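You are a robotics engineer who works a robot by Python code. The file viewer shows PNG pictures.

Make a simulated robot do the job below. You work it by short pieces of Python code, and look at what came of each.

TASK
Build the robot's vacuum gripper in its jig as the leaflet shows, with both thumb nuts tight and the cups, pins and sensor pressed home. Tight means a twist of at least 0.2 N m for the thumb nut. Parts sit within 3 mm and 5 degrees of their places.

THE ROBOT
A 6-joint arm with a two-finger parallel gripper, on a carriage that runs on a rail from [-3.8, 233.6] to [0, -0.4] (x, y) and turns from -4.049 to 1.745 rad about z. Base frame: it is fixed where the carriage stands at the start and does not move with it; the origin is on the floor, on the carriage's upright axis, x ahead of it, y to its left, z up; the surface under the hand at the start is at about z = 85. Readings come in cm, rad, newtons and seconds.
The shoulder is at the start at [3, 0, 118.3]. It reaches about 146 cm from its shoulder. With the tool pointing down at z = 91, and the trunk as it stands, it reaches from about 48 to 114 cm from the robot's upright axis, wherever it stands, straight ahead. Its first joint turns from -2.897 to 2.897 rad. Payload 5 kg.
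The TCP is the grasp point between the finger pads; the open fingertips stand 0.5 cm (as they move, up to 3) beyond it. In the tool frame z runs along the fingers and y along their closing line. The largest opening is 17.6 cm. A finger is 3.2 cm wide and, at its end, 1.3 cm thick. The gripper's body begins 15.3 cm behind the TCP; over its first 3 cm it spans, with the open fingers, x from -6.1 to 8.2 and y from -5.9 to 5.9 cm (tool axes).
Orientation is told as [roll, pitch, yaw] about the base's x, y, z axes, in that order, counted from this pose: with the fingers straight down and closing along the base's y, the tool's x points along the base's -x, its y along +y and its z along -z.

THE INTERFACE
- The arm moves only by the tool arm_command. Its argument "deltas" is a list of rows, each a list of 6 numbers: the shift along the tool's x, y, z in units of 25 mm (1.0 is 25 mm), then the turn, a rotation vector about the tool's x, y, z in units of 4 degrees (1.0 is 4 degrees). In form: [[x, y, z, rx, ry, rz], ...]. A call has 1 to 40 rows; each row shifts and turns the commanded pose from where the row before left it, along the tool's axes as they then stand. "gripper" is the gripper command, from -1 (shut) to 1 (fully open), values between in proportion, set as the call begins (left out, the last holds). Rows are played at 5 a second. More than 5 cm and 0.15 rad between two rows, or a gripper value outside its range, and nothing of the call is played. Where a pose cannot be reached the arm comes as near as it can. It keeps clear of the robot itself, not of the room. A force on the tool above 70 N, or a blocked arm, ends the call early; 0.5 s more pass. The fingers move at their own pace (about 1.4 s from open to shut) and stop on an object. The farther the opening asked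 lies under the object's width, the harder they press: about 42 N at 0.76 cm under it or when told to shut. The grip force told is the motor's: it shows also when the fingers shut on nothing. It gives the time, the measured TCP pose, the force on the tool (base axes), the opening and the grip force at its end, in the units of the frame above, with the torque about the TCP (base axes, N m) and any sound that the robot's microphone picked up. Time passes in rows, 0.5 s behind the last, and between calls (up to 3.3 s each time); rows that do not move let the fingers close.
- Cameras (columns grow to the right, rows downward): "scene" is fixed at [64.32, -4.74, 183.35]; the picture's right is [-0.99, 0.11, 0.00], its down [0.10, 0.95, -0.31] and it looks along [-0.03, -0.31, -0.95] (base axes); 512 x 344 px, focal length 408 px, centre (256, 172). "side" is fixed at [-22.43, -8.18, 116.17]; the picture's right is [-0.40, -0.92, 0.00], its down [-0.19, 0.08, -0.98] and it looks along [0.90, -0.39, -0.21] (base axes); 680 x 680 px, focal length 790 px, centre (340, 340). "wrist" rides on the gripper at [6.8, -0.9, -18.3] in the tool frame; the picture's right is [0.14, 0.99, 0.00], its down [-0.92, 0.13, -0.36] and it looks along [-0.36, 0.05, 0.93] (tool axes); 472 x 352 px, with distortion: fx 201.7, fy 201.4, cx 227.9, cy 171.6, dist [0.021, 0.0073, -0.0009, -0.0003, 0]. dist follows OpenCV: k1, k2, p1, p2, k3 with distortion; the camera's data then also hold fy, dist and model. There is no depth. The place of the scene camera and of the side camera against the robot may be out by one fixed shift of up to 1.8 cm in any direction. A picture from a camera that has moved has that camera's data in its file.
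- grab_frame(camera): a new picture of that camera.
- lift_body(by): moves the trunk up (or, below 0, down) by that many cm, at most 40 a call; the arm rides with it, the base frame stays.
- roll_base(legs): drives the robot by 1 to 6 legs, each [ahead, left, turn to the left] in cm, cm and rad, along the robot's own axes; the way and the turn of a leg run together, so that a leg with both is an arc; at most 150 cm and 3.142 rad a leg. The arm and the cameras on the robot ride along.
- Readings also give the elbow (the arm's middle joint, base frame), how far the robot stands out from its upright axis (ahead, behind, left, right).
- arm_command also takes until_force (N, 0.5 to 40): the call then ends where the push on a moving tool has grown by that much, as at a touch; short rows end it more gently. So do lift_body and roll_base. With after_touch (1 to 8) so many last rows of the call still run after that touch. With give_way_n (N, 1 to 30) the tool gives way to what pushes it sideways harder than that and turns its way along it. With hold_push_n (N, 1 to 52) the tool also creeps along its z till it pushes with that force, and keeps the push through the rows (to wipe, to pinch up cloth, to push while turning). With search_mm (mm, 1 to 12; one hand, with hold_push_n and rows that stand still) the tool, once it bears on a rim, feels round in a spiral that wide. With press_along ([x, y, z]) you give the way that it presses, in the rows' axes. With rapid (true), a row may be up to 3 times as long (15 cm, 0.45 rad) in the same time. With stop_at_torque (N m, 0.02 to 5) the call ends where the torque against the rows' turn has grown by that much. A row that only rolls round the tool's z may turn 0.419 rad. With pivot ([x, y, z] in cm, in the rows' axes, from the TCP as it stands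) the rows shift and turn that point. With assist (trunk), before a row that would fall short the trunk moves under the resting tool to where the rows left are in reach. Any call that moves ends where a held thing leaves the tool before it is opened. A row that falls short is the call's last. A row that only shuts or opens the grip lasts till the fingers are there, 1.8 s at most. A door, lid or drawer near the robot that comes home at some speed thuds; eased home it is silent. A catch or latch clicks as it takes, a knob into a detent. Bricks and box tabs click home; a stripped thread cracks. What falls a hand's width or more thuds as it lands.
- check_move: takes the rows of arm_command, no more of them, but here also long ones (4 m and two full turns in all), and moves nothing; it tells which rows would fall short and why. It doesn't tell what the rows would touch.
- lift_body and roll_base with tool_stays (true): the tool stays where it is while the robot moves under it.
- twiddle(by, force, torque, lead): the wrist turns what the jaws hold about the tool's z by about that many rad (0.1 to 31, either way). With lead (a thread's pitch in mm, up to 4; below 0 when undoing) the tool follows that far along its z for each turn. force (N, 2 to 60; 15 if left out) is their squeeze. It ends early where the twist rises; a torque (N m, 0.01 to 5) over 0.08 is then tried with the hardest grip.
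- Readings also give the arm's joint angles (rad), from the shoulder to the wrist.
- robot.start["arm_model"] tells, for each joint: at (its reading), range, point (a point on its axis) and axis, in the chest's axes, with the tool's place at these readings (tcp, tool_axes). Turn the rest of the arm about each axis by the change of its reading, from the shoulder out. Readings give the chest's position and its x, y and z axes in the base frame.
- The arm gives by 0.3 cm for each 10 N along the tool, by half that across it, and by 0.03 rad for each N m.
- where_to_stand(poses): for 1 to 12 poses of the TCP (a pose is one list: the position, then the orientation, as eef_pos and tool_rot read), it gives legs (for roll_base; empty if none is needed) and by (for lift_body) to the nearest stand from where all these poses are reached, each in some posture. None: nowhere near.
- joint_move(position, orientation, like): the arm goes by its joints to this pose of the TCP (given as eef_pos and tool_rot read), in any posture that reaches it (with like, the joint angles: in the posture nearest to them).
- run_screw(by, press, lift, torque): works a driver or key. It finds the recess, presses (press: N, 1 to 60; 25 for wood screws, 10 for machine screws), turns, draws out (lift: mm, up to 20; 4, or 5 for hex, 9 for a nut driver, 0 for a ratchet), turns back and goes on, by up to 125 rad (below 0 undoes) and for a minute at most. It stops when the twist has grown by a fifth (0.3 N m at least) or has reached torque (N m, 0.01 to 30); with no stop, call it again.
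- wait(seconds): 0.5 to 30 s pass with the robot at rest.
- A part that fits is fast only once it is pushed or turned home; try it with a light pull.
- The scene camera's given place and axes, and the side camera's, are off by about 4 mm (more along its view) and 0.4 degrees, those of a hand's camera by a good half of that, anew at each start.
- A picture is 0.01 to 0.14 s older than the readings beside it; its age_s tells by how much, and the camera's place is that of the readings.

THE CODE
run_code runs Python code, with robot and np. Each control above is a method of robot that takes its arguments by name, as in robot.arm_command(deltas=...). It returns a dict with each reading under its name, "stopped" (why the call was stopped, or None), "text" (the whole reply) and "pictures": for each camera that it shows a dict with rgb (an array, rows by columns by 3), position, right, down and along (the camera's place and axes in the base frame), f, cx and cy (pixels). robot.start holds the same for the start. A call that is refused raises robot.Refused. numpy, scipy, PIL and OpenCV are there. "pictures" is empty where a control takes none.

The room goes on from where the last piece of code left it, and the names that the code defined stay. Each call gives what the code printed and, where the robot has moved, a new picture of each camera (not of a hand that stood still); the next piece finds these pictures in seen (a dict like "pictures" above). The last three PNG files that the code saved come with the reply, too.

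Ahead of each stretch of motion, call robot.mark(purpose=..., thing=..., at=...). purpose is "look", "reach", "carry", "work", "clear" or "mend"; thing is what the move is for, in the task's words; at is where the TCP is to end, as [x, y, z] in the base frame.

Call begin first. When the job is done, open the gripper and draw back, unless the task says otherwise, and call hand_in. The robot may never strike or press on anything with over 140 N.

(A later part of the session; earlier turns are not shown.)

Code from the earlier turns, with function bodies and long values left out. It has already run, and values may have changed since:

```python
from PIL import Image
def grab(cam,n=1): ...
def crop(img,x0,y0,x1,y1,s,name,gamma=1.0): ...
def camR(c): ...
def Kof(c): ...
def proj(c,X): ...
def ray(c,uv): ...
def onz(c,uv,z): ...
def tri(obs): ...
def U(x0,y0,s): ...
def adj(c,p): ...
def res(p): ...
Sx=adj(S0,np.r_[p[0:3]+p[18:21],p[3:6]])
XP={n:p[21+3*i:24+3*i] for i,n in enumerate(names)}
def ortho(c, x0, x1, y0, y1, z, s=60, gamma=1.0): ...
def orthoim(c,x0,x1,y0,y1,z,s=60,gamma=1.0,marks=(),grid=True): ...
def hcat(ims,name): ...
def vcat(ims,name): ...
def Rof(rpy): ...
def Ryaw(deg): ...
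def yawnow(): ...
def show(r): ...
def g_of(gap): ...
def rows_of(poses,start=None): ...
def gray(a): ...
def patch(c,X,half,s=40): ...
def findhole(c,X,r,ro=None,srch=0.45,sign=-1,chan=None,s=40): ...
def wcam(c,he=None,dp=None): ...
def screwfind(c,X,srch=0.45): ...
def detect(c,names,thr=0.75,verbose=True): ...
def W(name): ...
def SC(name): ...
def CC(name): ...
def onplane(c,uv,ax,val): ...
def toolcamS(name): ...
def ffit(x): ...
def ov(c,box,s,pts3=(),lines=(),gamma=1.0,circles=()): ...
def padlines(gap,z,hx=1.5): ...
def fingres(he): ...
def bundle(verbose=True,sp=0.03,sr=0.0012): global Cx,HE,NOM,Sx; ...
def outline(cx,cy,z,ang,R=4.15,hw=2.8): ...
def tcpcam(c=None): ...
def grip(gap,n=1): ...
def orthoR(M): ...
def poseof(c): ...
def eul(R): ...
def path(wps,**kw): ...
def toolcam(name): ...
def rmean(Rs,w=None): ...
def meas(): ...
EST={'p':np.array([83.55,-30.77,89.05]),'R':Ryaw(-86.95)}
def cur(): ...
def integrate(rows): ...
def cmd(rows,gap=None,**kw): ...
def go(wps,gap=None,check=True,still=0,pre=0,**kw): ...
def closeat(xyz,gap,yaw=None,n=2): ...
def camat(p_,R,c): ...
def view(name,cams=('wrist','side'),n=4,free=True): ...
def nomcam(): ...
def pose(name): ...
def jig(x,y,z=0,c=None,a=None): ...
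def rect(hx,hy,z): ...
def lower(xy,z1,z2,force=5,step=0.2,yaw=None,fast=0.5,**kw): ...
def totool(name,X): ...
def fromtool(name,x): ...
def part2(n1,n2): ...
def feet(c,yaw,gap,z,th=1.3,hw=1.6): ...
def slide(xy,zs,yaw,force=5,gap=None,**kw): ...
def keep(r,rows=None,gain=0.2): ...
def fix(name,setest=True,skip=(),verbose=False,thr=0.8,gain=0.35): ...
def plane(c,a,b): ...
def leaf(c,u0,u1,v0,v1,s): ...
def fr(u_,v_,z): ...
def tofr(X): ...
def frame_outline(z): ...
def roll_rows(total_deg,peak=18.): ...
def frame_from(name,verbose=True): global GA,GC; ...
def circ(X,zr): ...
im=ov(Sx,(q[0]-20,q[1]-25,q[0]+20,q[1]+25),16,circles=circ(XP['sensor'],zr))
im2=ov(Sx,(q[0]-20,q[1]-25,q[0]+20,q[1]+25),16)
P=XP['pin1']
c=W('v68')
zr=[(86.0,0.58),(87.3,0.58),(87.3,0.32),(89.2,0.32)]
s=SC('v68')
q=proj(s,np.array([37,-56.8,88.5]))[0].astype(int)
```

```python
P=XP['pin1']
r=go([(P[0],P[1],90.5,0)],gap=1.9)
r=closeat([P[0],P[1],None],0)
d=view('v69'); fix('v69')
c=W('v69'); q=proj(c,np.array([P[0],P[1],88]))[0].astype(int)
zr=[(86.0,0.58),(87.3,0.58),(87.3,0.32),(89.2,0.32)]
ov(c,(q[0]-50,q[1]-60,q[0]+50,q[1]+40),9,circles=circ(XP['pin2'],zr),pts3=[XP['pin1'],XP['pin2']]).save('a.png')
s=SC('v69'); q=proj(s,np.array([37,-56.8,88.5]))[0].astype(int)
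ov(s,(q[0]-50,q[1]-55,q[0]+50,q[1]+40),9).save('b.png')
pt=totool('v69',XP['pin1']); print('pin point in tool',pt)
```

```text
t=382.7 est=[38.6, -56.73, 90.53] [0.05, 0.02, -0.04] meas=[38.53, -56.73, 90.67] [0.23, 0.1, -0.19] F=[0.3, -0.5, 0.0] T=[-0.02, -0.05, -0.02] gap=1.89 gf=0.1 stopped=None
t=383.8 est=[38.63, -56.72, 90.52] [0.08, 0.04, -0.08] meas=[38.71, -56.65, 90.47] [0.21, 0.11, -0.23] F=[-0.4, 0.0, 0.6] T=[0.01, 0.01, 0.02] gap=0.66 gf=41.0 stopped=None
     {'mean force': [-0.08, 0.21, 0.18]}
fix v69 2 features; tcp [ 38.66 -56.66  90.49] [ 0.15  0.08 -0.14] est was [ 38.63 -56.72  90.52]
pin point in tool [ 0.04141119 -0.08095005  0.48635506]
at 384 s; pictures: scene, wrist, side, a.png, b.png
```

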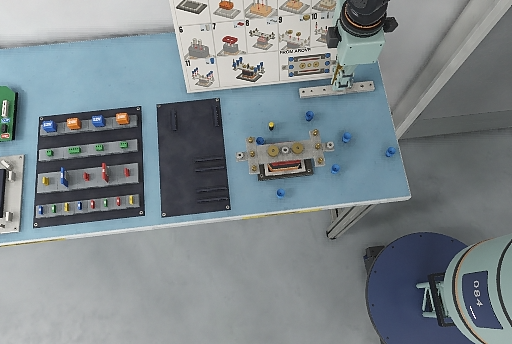

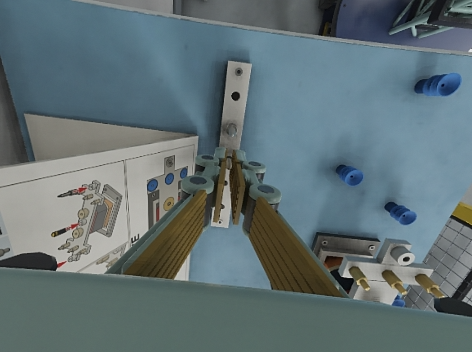

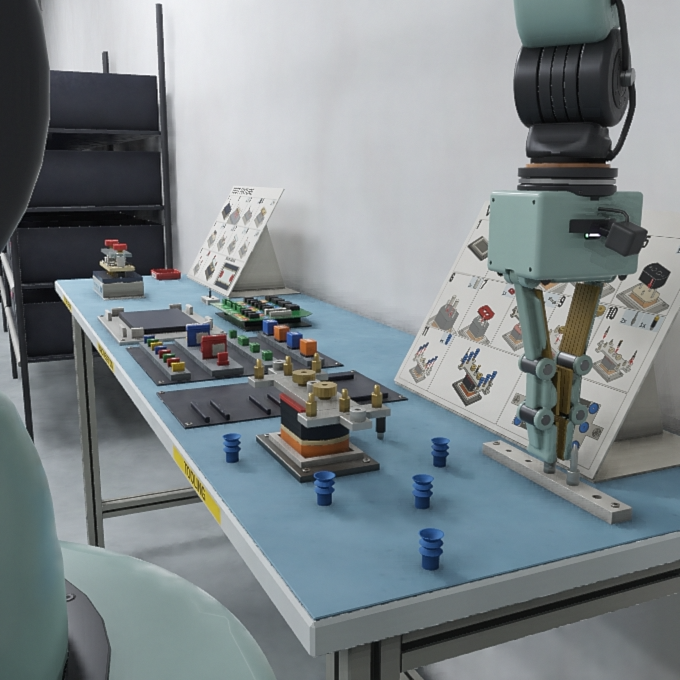

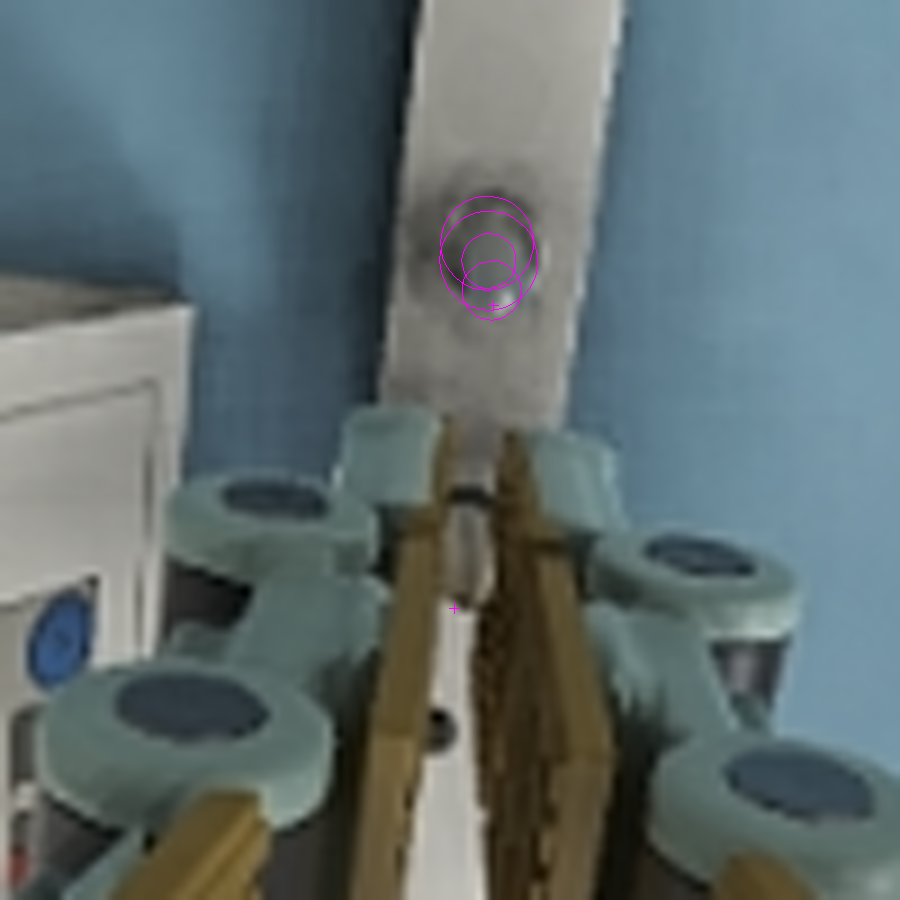

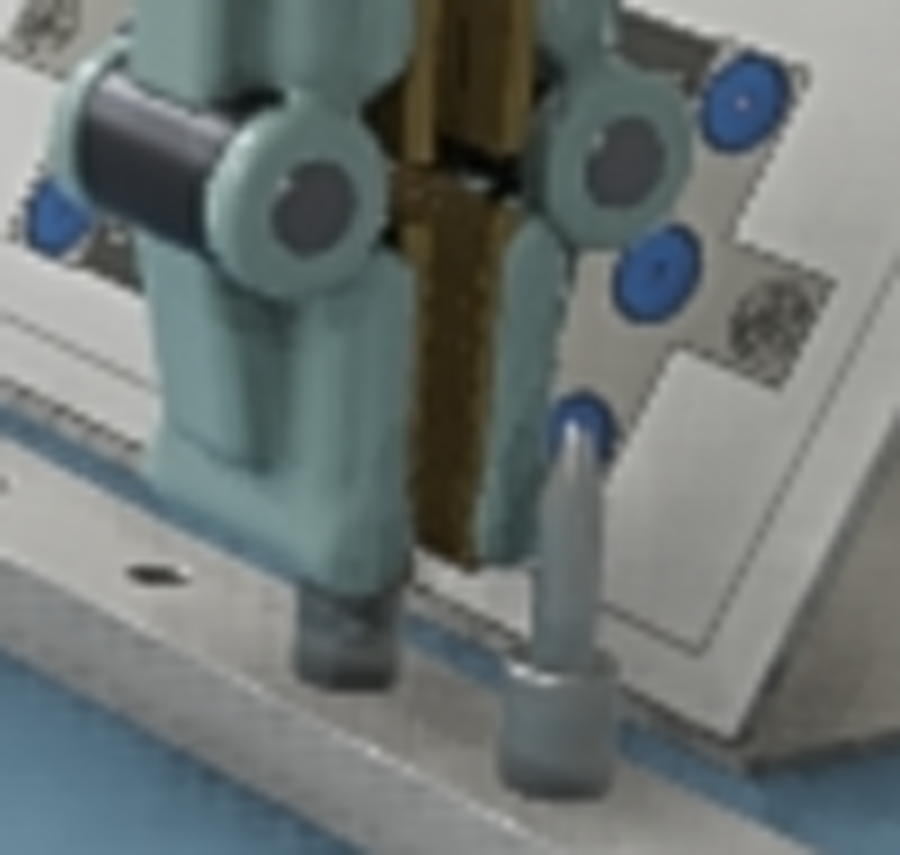

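```python
print(findhole(W('v67'),fr(-10.755,0,93.05),0.33,0.6,srch=0.6), findhole(W('v68'),fr(-10.755,0,93.05),0.33,0.6,srch=0.6))
B=fr(10.755,0,93.05); print(B)
p0=cur()[0]
robot.mark(purpose='carry',thing='first locating pin',at=[float(B[0]),float(B[1]),97.55])
r=go([(p0[0],p0[1],94.0,0),(47,-50.5,99.5,0),(60,-42,101.6,0),(B[0],B[1],101.4,0),(B[0],B[1],99.3,0)])
d=view('v70'); fix('v70')
c=W('v70'); q=proj(c,B)[0].astype(int)
frame_from('v70')
ov(c,(q[0]-50,q[1]-75,q[0]+50,q[1]+30),9,circles=[(B,0.86),(B,0.35)]+[(fr(7.75,v,94.33),0.2) for v in(-3.57,0,3.57)]+[(fr(7.75,v,92.05),0.6) for v in(-3.57,0,3.57)]).save('a.png')
s=SC('v70'); q=proj(s,B)[0].astype(int)
ov(s,(q[0]-40,q[1]-45,q[0]+40,q[1]+25),12).save('b.png')
```

```text
(array([ 44.48653174, -38.15570425,  93.05      ]), array([178.59245261, 104.11312099]), 0.9629495739936829) (array([ 44.46615387, -38.14851345,  93.05      ]), array([387.65992017, 243.32845853]), 0.9664947986602783)
[ 65.95871875 -37.80816344  93.05      ]
t=386.8 est=[66.0, -37.83, 99.28] [-0.02, -0.0, -0.04] meas=[66.15, -37.9, 99.18] [-0.11, -0.0, -0.18] F=[0.1, -1.3, 0.0] T=[-0.02, -0.02, -0.01] gap=0.66 gf=41.1 stopped=None
fix v70 3 features; tcp [ 66.11 -37.86  99.19] [-0.07 -0.01 -0.13] est was [ 66.   -37.83  99.28]
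g_p1 None 0
g_p2 None 0
at 387 s; pictures: scene, wrist, side, a.png, b.png
```

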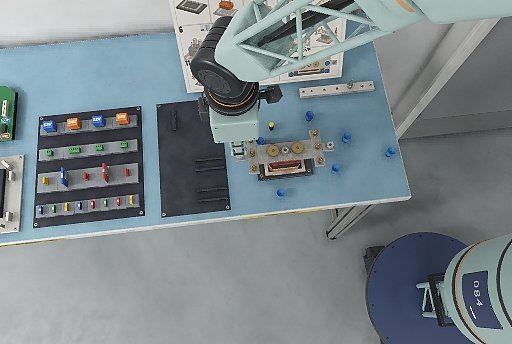

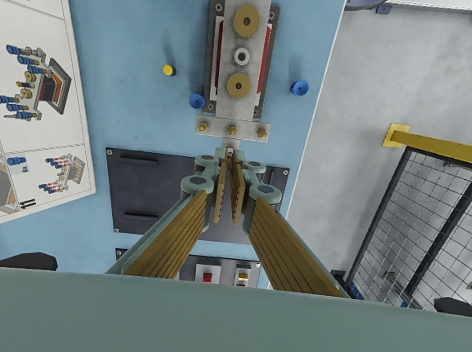

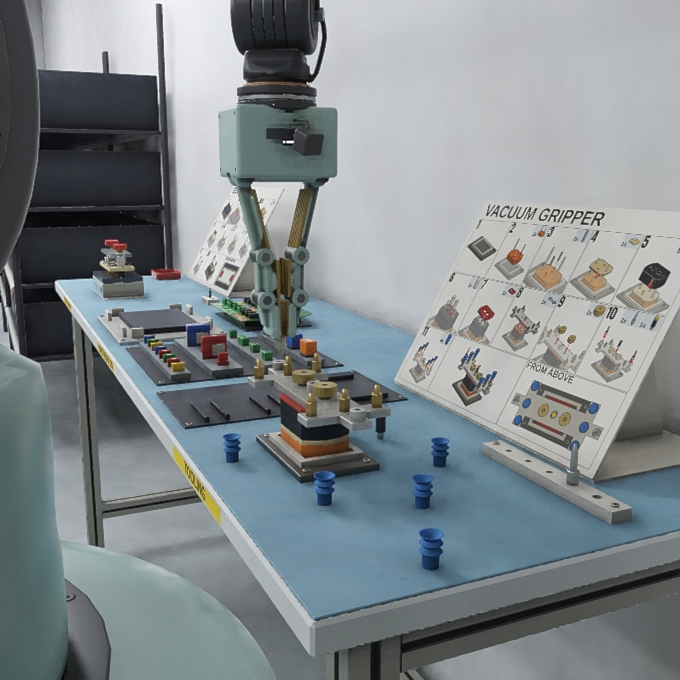

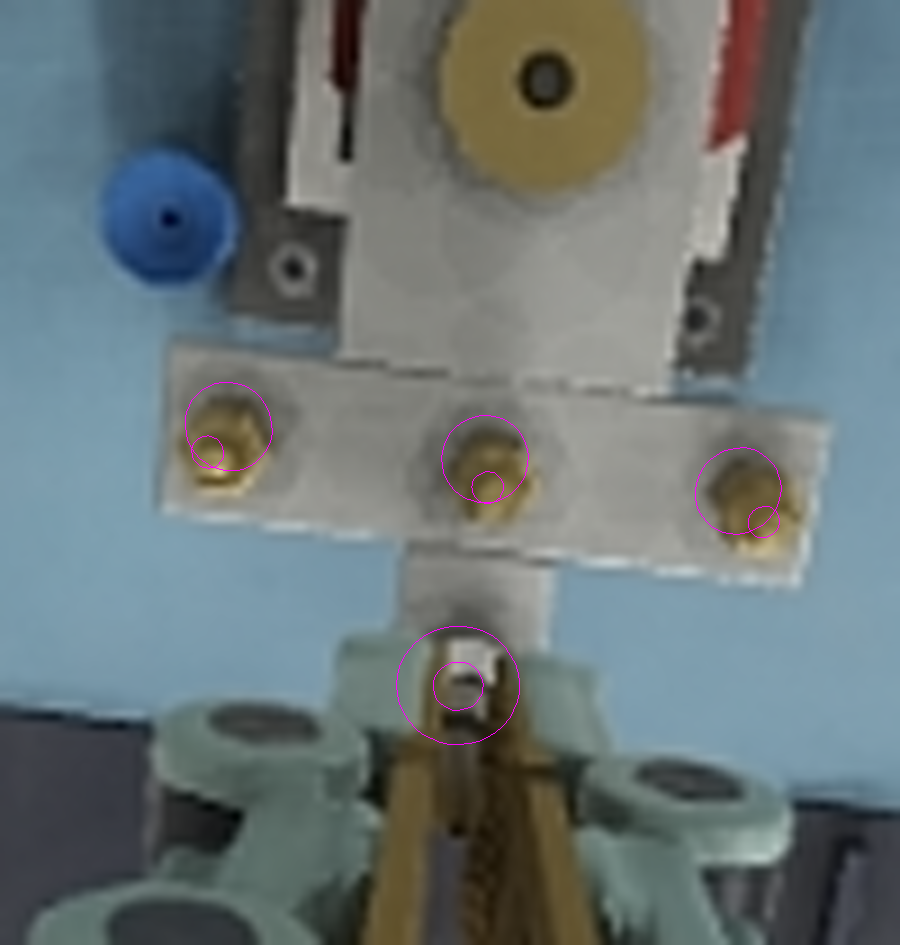

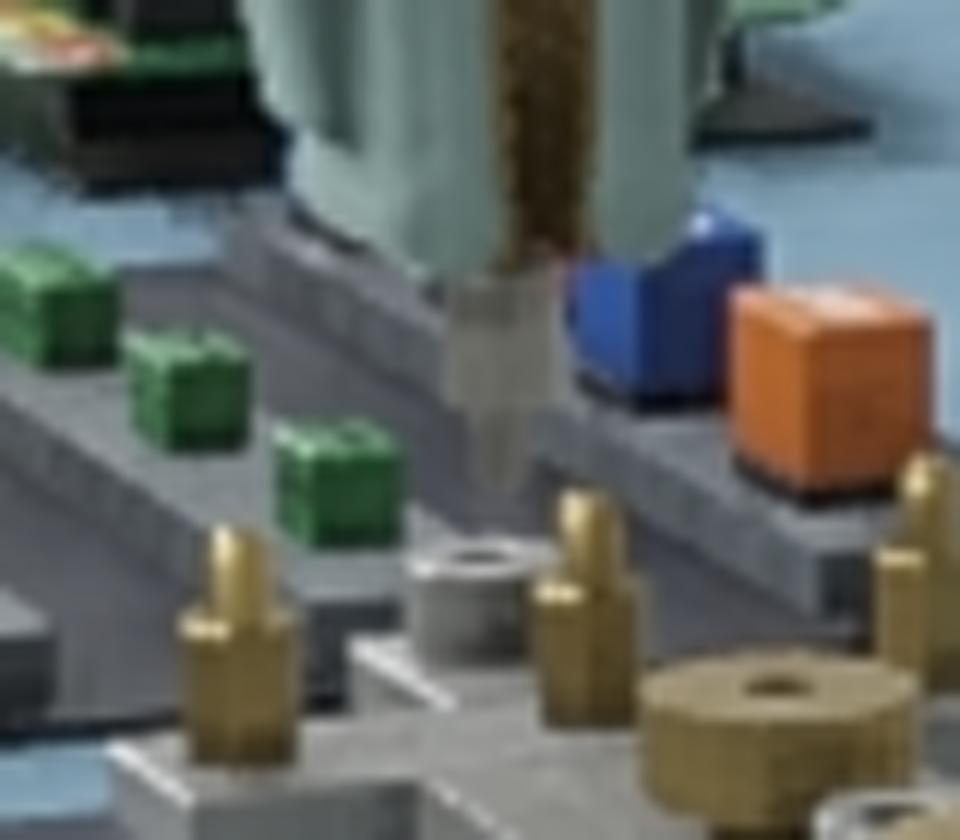

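```python
c=W('v70')
yl=lambda A:A[...,0]-A[...,2]
def fitframe(name,show=True,use=None):
    c=W(name); o=[]
    items=[('c',0,0,93.05,0.33,0.6,-1,None),('nf',2.88,0,93.52,1.27,1.5,1,yl),('nn',-2.88,0,93.52,1.27,1.5,1,yl),('nfh',2.88,0,93.52,0.33,0.7,-1,None),('nnh',-2.88,0,93.52,0.33,0.7,-1,None),('p1',10.755,0,93.05,0.33,0.6,-1,None),('p2',-10.755,0,93.05,0.33,0.6,-1,None)]
    for u in(7.75,-7.75):
        for v in(-3.57,0,3.57): items.append((f'n{u:+.0f}{v:+.0f}',u,v,93.0,0.62,0.9,1,yl))
    for nm,u,v,z,r_,ro,sg,ch in items:
        X=fr(u,v,z); q=proj(c,X)[0]
        if not(10<q[0]<462 and 10<q[1]<280): continue
        Y,q,s_=findhole(c,X,r_,ro,srch=0.5,sign=sg,chan=ch)
        if Y is not None and s_>0.7:
            o.append((nm,u,v,Y,s_))
            if show: print(nm,Y.round(3),'d',(Y-X)[:2].round(3),round(s_,2))
    return o
o=fitframe('v70')
print(pose('v70')[0],meas()[0],cur()[0])
s=SC('v70'); q=proj(s,B)[0].astype(int)
stub=[(fromtool('v70',np.array([0.04,0,z])),r_) for z,r_ in((3.19,0.58),(4.49,0.58),(5.35,0.28))]
im=ov(s,(q[0]-20,q[1]-28,q[0]+20,q[1]+12),20,circles=[(B,0.86),(B,0.33)]+stub); 
a=np.asarray(ov(s,(q[0]-20,q[1]-28,q[0]+20,q[1]+12),20)).astype(float)
b=np.clip((a[...,0]-a[...,2])*6+150,0,255).astype(np.uint8)
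hcat([im,Image.fromarray(b).convert('RGB')],'a.png')
```

```text
c [ 55.296 -37.931  93.05 ] d [0.091 0.02 ] 0.85
nf [ 58.126 -37.825  93.52 ] d [0.042 0.088] 0.88
nn [ 52.35  -37.936  93.52 ] d [0.025 0.054] 0.86
nfh [ 58.131 -37.833  93.52 ] d [0.046 0.08 ] 0.96
nnh [ 52.324 -37.931  93.52 ] d [-0.001  0.058] 0.97
n+8-4 [ 63.18  -41.334  93.   ] d [0.178 0.084] 0.9
n+8+0 [ 63.092 -37.707  93.   ] d [0.138 0.141] 0.91
n+8+4 [ 63.016 -34.132  93.   ] d [0.11  0.146] 0.87
[ 66.11190714 -37.85902991  99.19450756] [ 66.15188891 -37.90165173  99.18426381] [ 66.03744681 -37.83812018  99.24803194]
at 387 s; pictures: a.png
```

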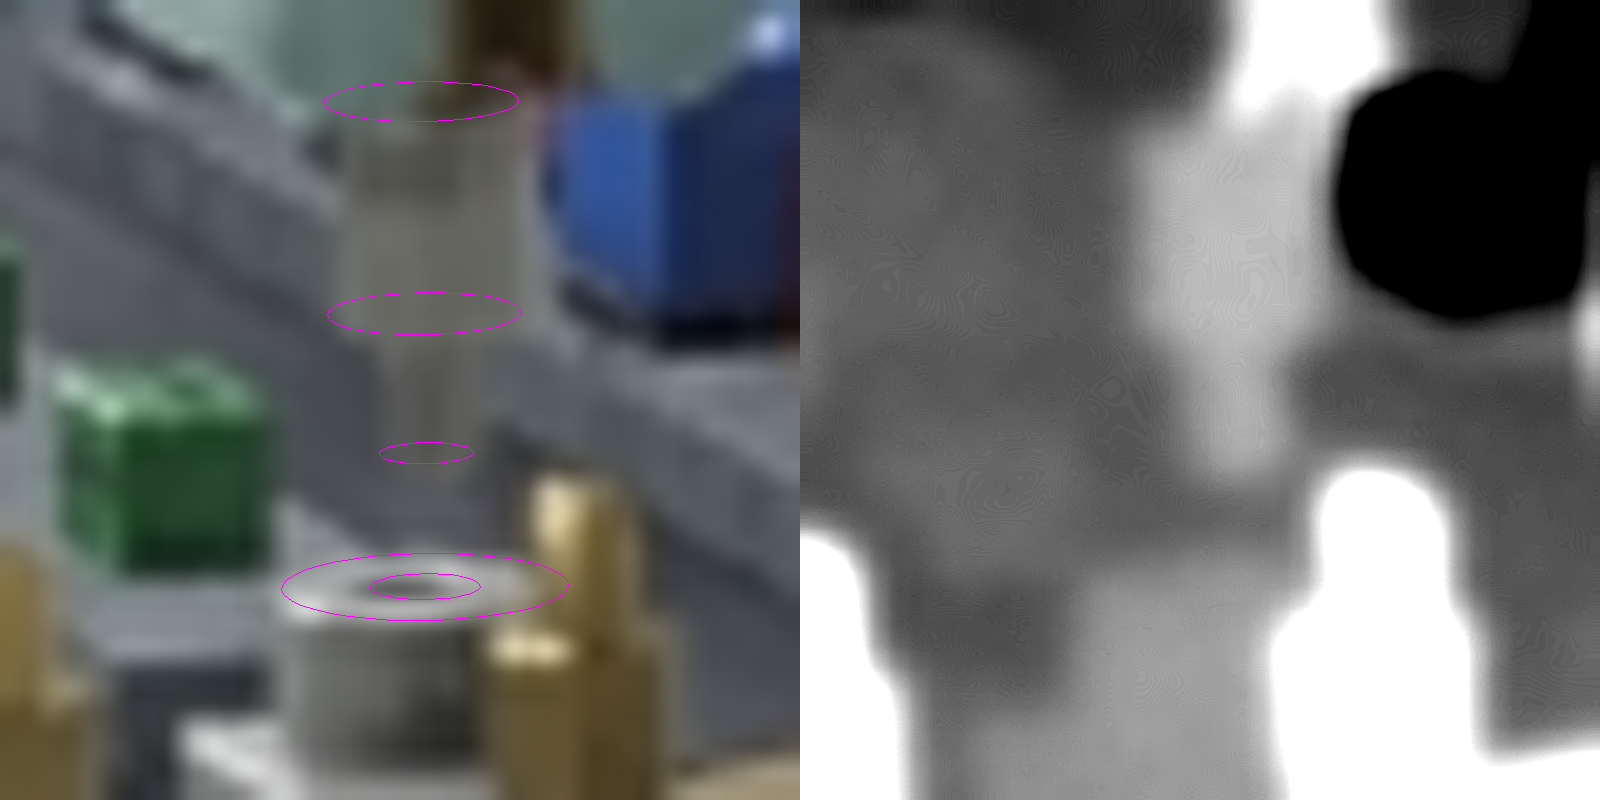

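```python
GC=np.array([55.255,-37.91,93.05]); GA=1.25
B=fr(10.755,0,93.05); print(B)
r=slide((66.06,-37.67),[(98.75,0.25),(97.5,0.12)],0,force=5)
d=view('v71',free=False); fix('v71',setest=False)
s=SC('v71'); q=proj(s,B)[0].astype(int)
ov(s,(q[0]-20,q[1]-28,q[0]+20,q[1]+12),20).save('a.png')
```

```text
[ 66.0074406  -37.67538091  93.05      ]
t=389.4 est=[66.06, -37.67, 98.14] [0.0, 0.0, 0.0] meas=[66.04, -37.65, 98.14] [-0.14, 0.05, -0.22] F=[0.1, 0.4, -0.7] T=[-0.03, -0.09, 0.0] gap=0.66 gf=40.4 stopped=stopped in row 11: the force on the tool changed by as much as was ask
fix v71 3 features; tcp [ 66.04 -37.63  98.14] [-0.13  0.05 -0.2 ] est was [ 66.06 -37.67  98.14]
at 389 s; pictures: scene, wrist, side, a.png
```

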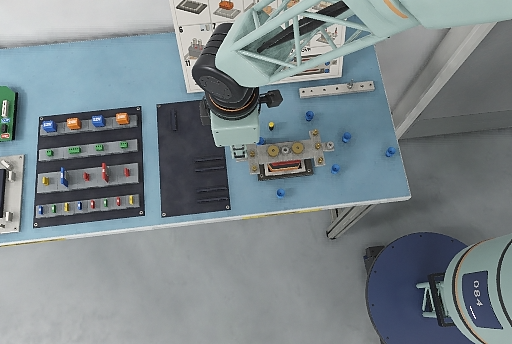

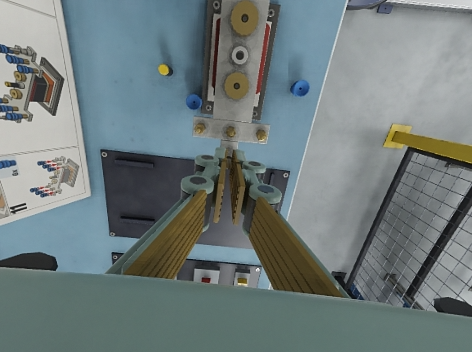

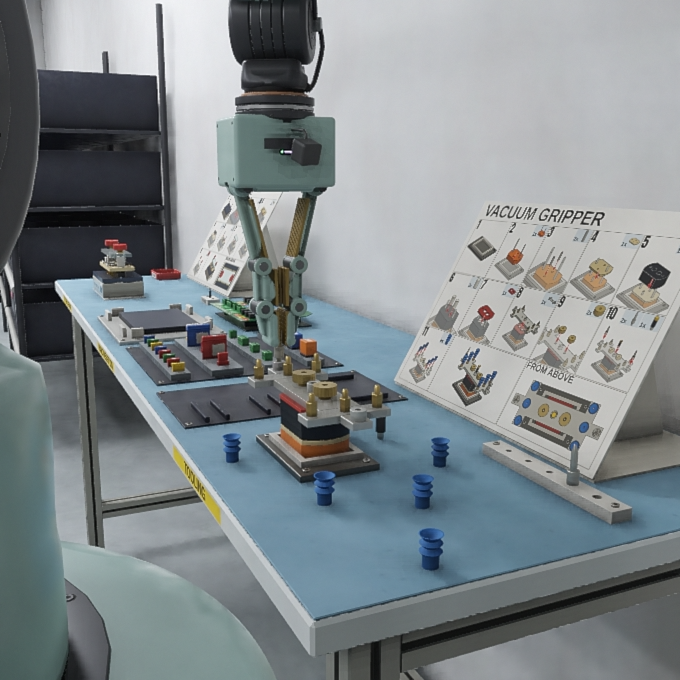

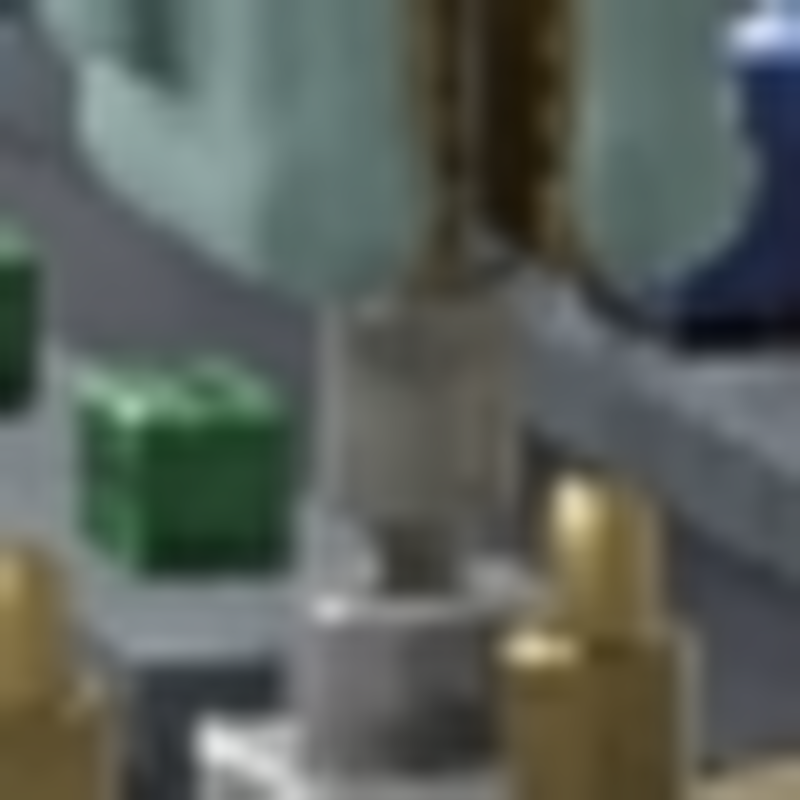

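```python
robot.mark(purpose='work',thing='first locating pin',at=[66.05,-37.66,97.55])
rows=rows_of([(np.array([66.05,-37.66,z]),Ryaw(0)) for z in np.arange(97.99,97.2,-0.15)])+[[0.]*6]*2
r=cmd(rows)
d=view('v72',free=False); fix('v72',setest=False)
s=SC('v72'); q=proj(s,B)[0].astype(int)
ov(s,(q[0]-20,q[1]-28,q[0]+20,q[1]+12),20).save('a.png')
vcat([ov(SC(n),(240,345,400,485),5) for n in('v70','v72')],'b.png')
```

```text
t=391.1 est=[66.05, -37.66, 97.24] [-0.0, 0.0, 0.0] meas=[66.15, -37.64, 97.64] [-0.15, -0.33, -0.24] F=[3.7, 0.1, 9.2] T=[-0.02, -0.19, 0.02] gap=0.66 gf=41.1 stopped=None
     {'mean force': [3.88, 0.06, 9.47]}
fix v72 3 features; tcp [ 66.14 -37.68  97.65] [-0.17 -0.33 -0.22] est was [ 66.05 -37.66  97.24]
at 391 s; pictures: scene, wrist, side, a.png, b.png
```

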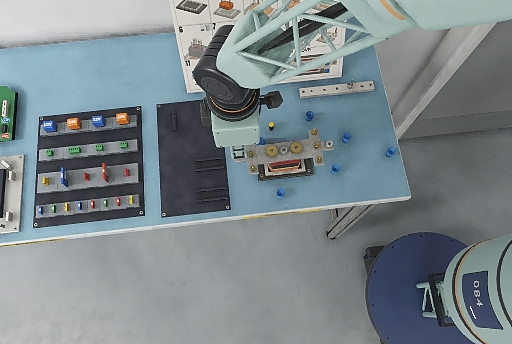

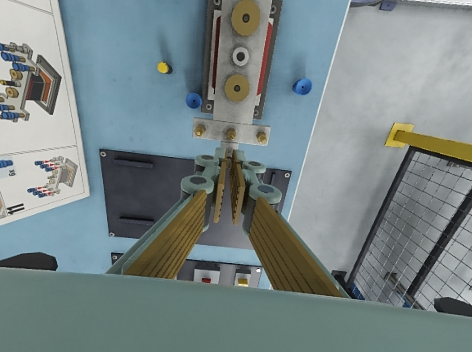

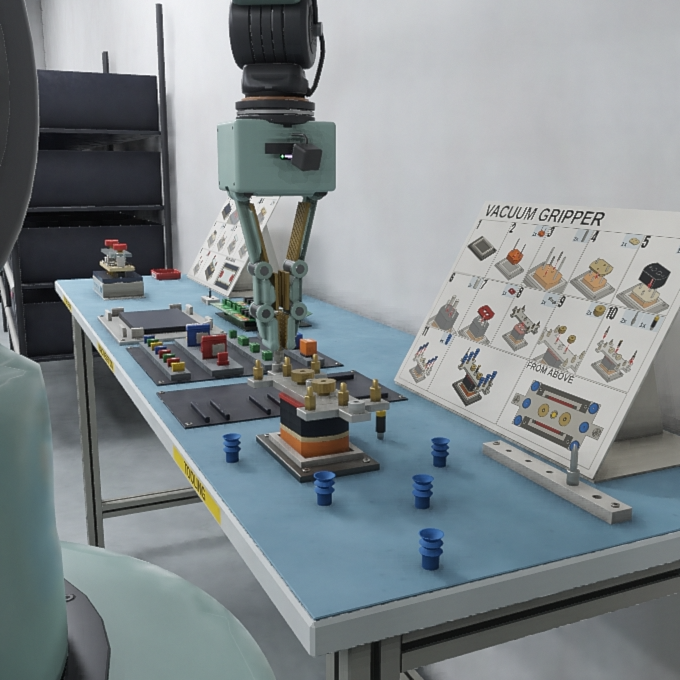

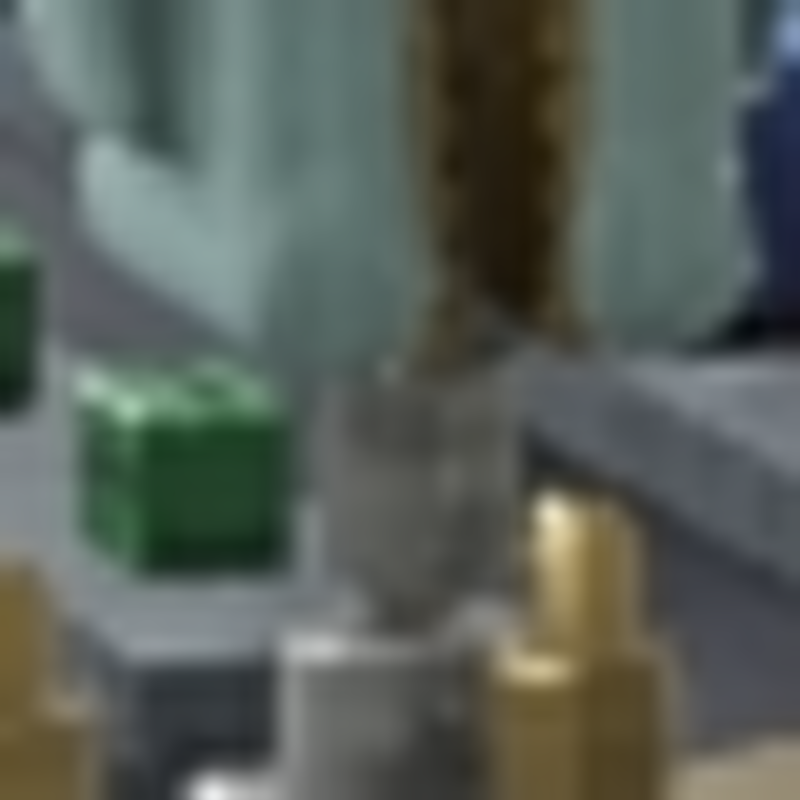

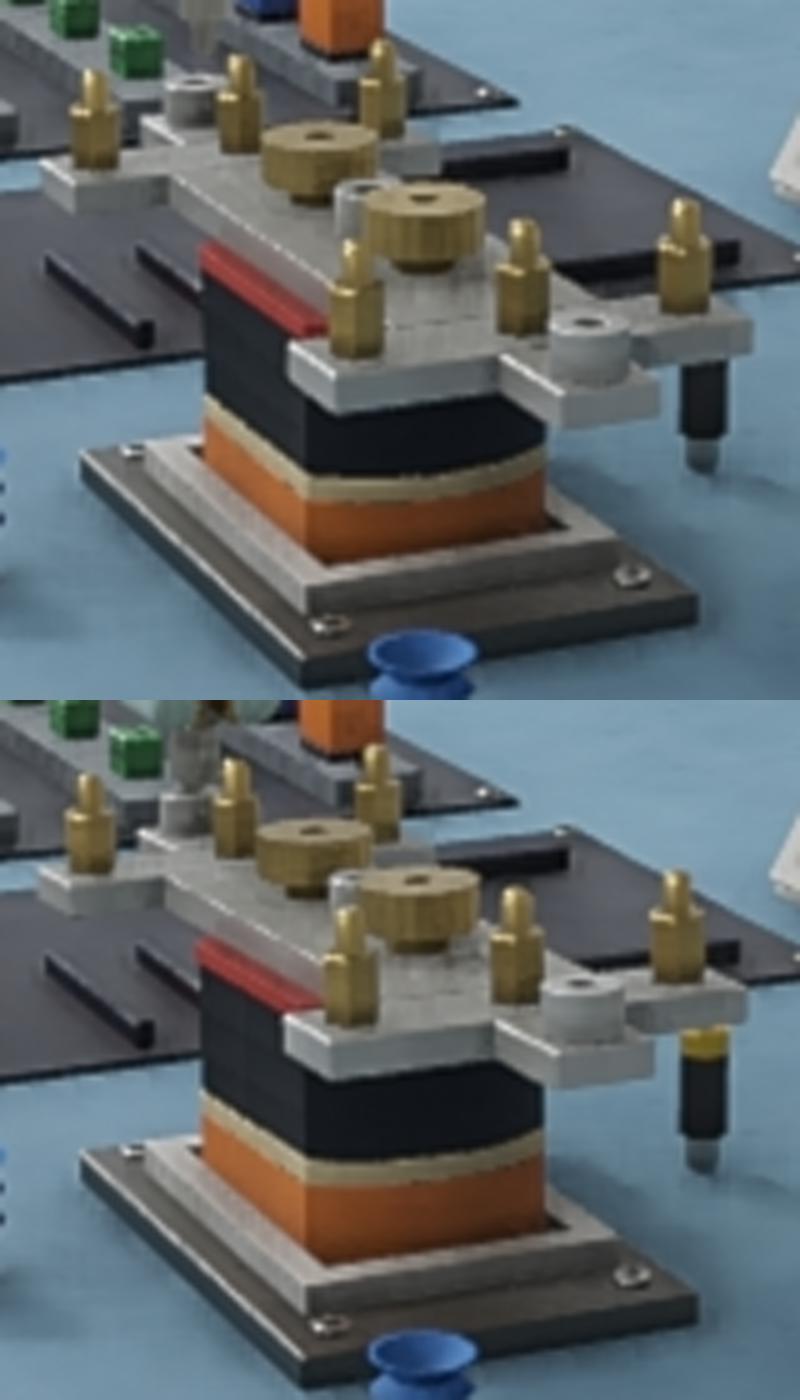

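```python
rows=rows_of([(np.array([x,-37.66,97.24]),Ryaw(0)) for x in np.linspace(66.05,65.68,5)[1:]])+[[0.]*6]*2
r=cmd(rows)
d=view('v73',free=False); fix('v73',setest=False)
q=proj(SC('v73'),B)[0].astype(int)
hcat([ov(SC(n),(q[0]-15,q[1]-22,q[0]+15,q[1]+12),16) for n in('v71','v72','v73')],'a.png')
vcat([ov(SC(n),(240,345,400,485),5) for n in('v70','v73')],'b.png')
```

```text
t=392.4 est=[65.68, -37.66, 97.24] [-0.0, 0.0, -0.0] meas=[65.75, -37.61, 97.6] [-0.16, -0.35, -0.09] F=[5.4, -0.3, 12.2] T=[0.01, -0.19, -0.01] gap=0.66 gf=40.6 stopped=None
     {'mean force': [5.45, 0.08, 12.02]}
fix v73 3 features; tcp [ 65.77 -37.68  97.65] [-0.19 -0.41 -0.14] est was [ 65.68 -37.66  97.24]
at 392 s; pictures: scene, wrist, side, a.png, b.png
```

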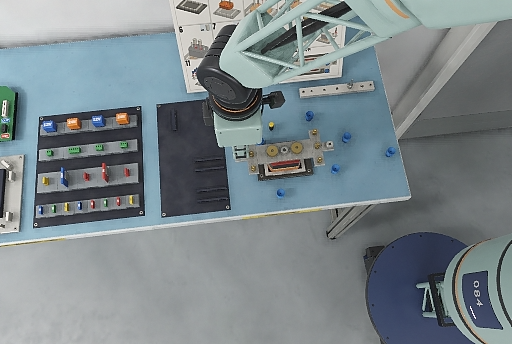

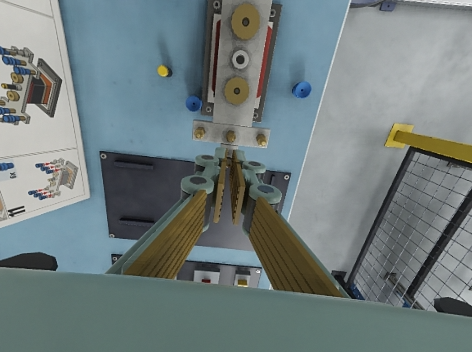

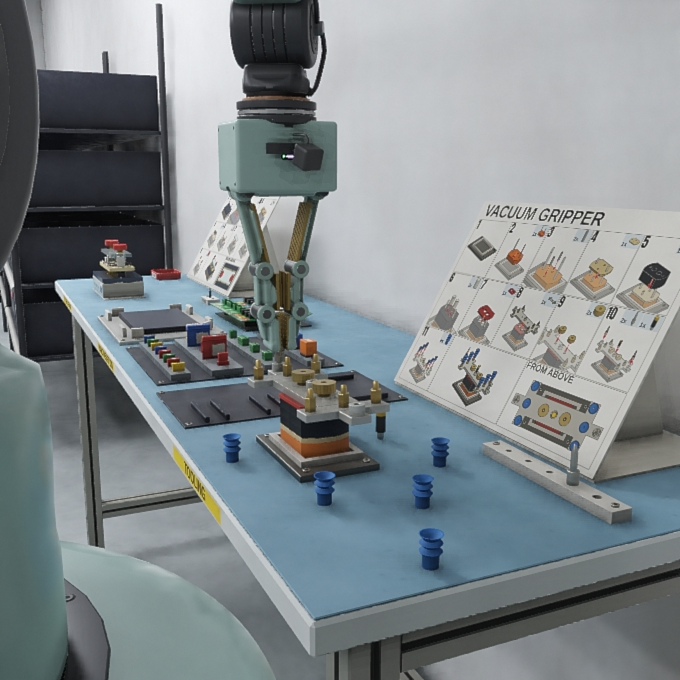

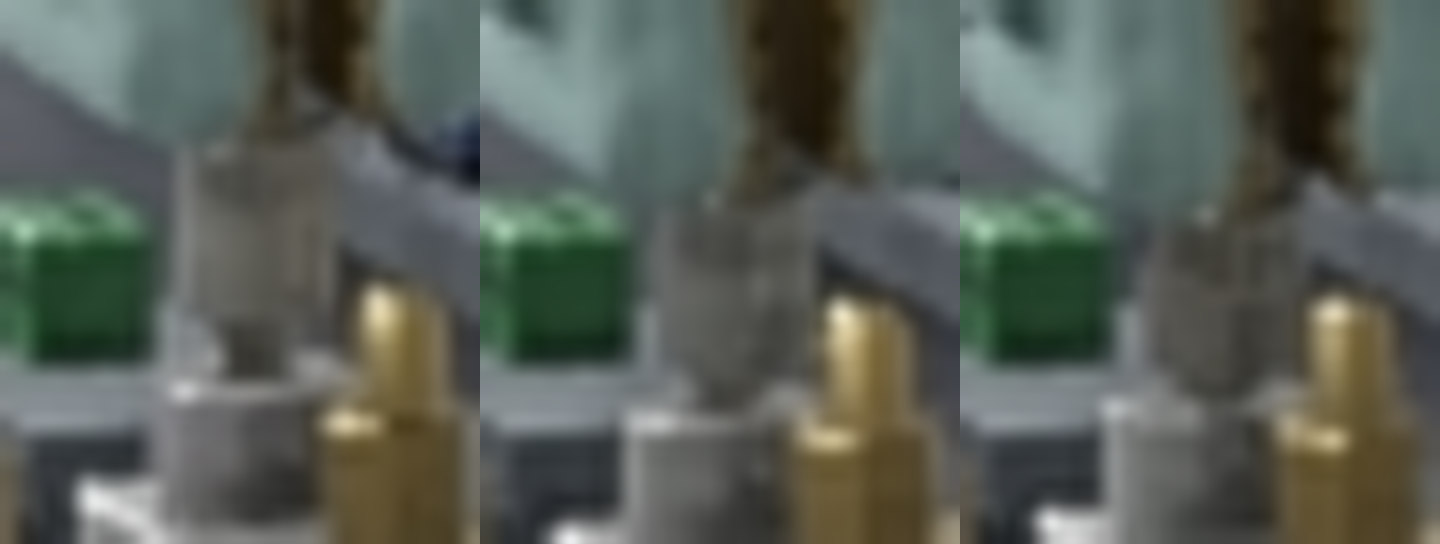

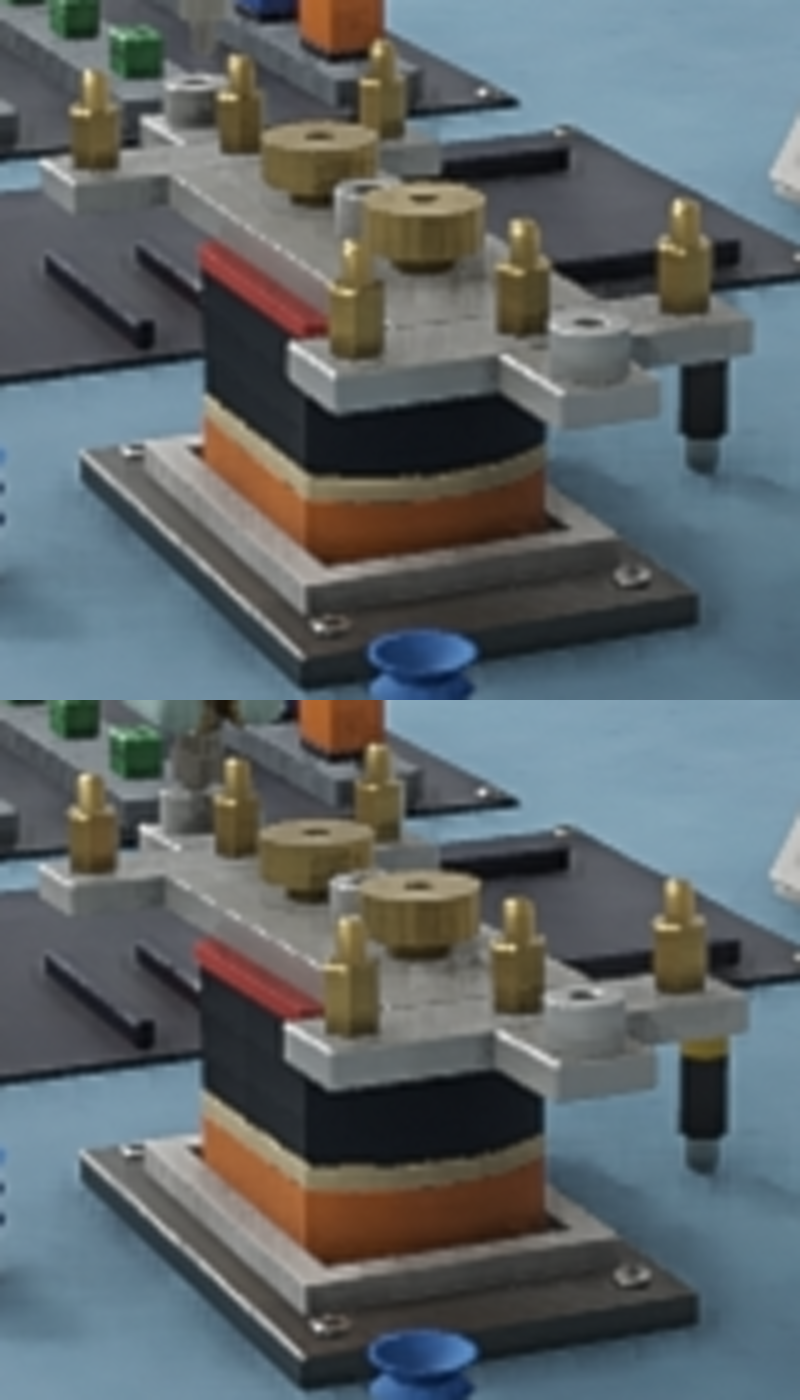

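```python
hcat([ov(W(n),(215,135,245,180),12,gamma=0.7) for n in('v70','v71','v72','v73')],'a.png')
sc=robot.grab_frame(camera='scene')['pictures']['scene']
d=view('v73b',cams=('wrist','side','scene'),n=8,free=False)
q=proj(SC('v73b'),B)[0].astype(int)
ov(SC('v73b'),(q[0]-20,q[1]-22,q[0]+20,q[1]+14),24).save('b.png')
c=CC('v73b'); q=proj(c,fr(0,0,92))[0].astype(int)
ov(c,(q[0]-65,q[1]-35,q[0]+60,q[1]+35),10).save('c.png')
```

```text
at 392 s; pictures: a.png, b.png, c.png
```

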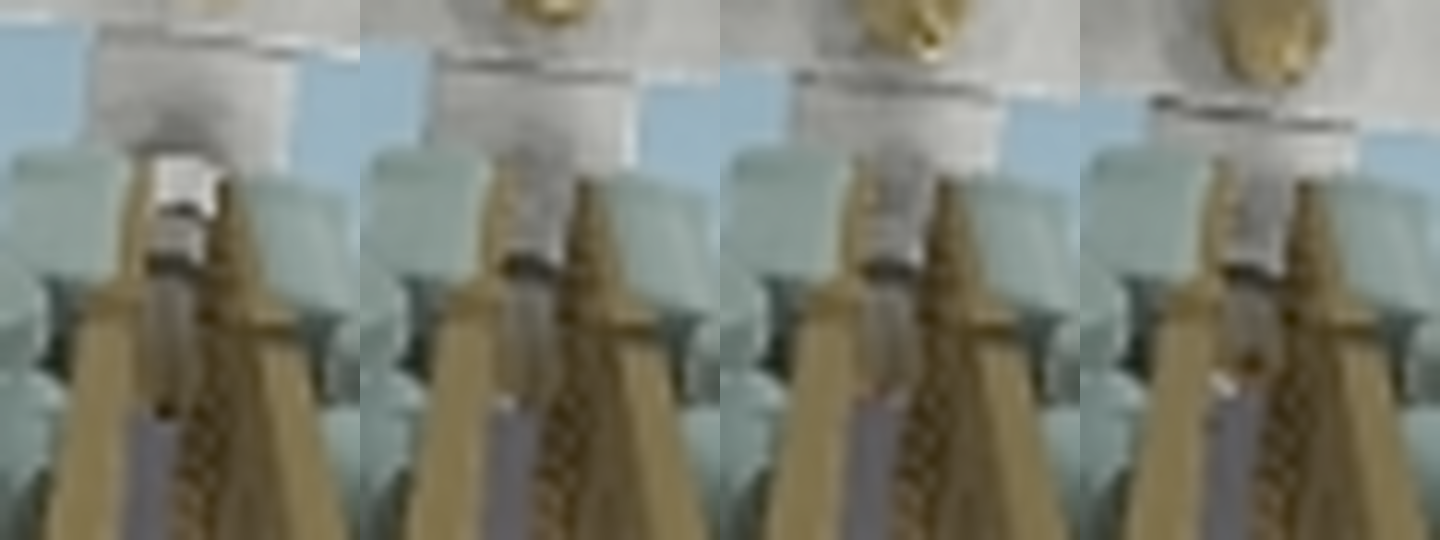

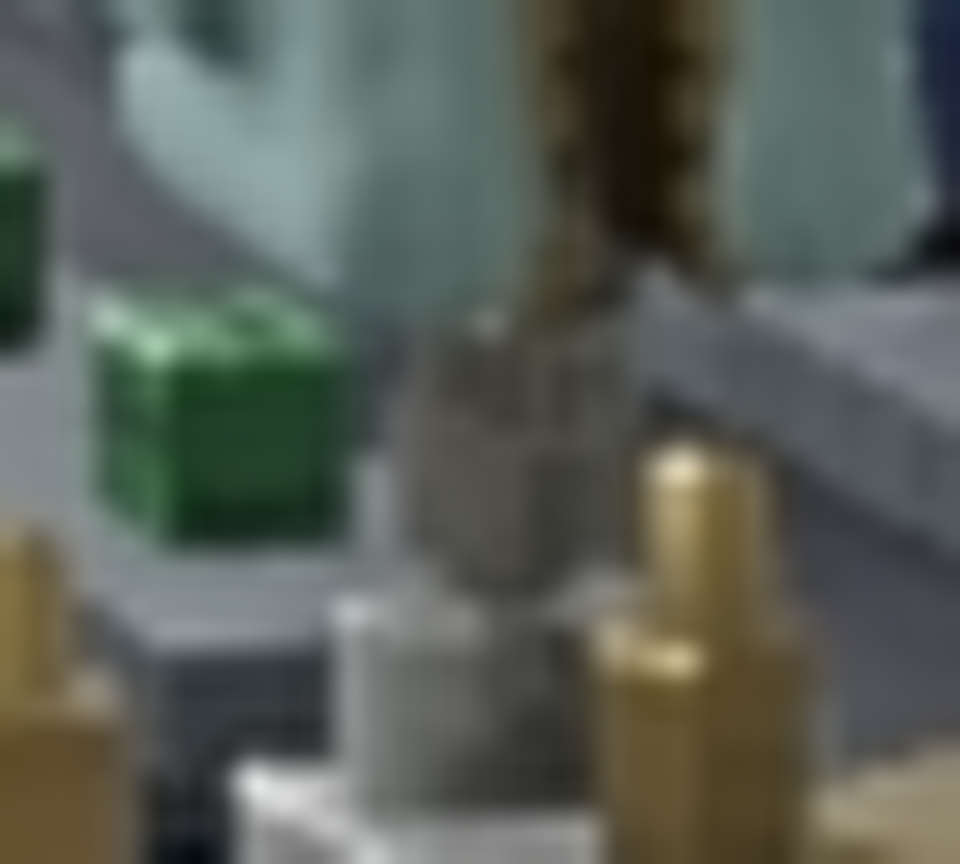

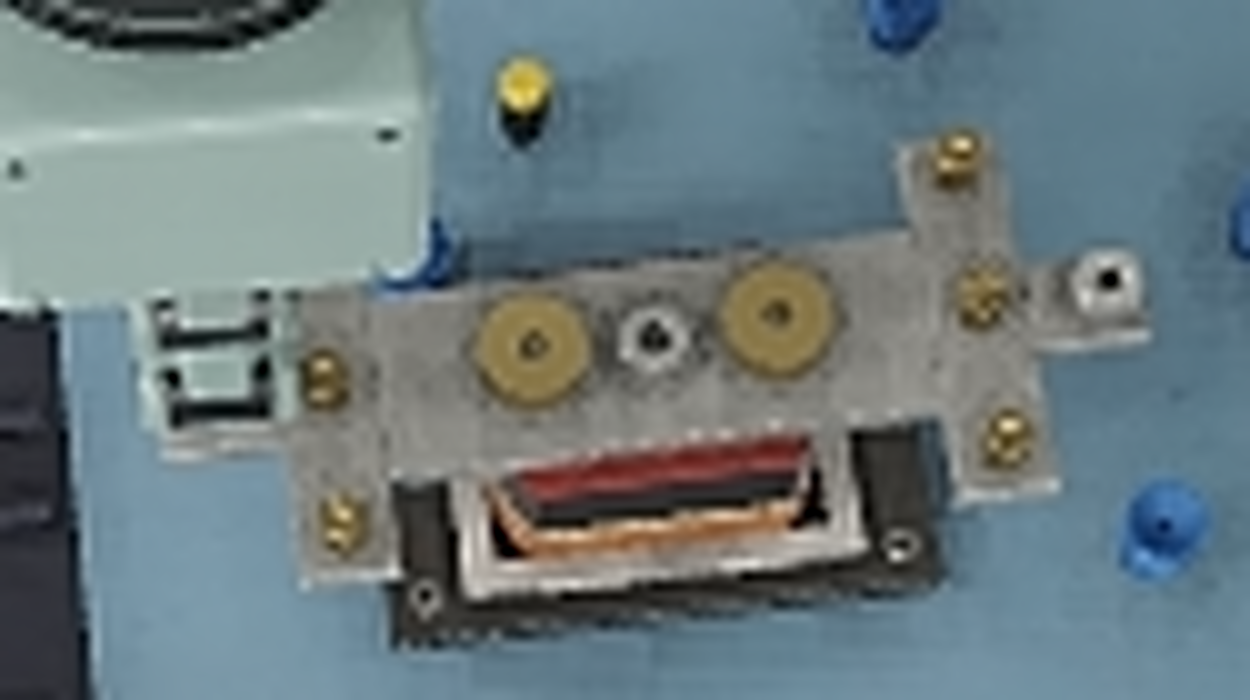

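```python
robot.mark(purpose='mend',thing='first locating pin',at=[65.98,-37.66,97.72])
rows=rows_of([(np.array([x,-37.66,z]),Ryaw(0)) for x,z in((65.72,97.40),(65.8,97.55),(65.9,97.66),(65.98,97.70))])+[[0.]*6]*2
r=cmd(rows)
d=view('v74',free=False,n=6); fix('v74',setest=False)
q=proj(SC('v74'),B)[0].astype(int)
hcat([ov(SC(n),(q[0]-15,q[1]-22,q[0]+15,q[1]+12),16) for n in('v71','v73','v74')],'a.png')
vcat([ov(SC(n),(240,345,400,485),5) for n in('v70','v74')],'b.png')
hcat([ov(W(n),(215,135,245,180),12,gamma=0.7) for n in('v70','v71','v73','v74')],'c.png')
o=fitframe('v74')
```

```text
t=393.7 est=[65.98, -37.66, 97.7] [0.0, 0.0, 0.0] meas=[65.71, -37.57, 97.66] [-0.12, 0.29, -0.17] F=[-2.1, -0.6, 3.5] T=[0.03, 0.14, 0.01] gap=0.66 gf=40.4 stopped=None
     {'mean force': [-2.44, -0.73, 3.27]}
fix v74 3 features; tcp [ 65.71 -37.59  97.72] [-0.12  0.28 -0.2 ] est was [ 65.98 -37.66  97.7 ]
c [ 55.401 -37.947  93.05 ] d [ 0.146 -0.037] 0.84
nf [ 58.238 -37.821  93.52 ] d [0.104 0.026] 0.88
nn [ 52.452 -37.991  93.52 ] d [ 0.076 -0.018] 0.87
nfh [ 58.246 -37.819  93.52 ] d [0.112 0.028] 0.95
nnh [ 52.44  -37.999  93.52 ] d [ 0.065 -0.026] 0.96
n+8-4 [ 63.282 -41.268  93.   ] d [0.201 0.042] 0.89
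n+8+0 [ 63.155 -37.673  93.   ] d [0.151 0.068] 0.92
n+8+4 [ 63.045 -34.107  93.   ] d [0.12  0.065] 0.87
at 394 s; pictures: scene, wrist, side, a.png, b.png, c.png
```

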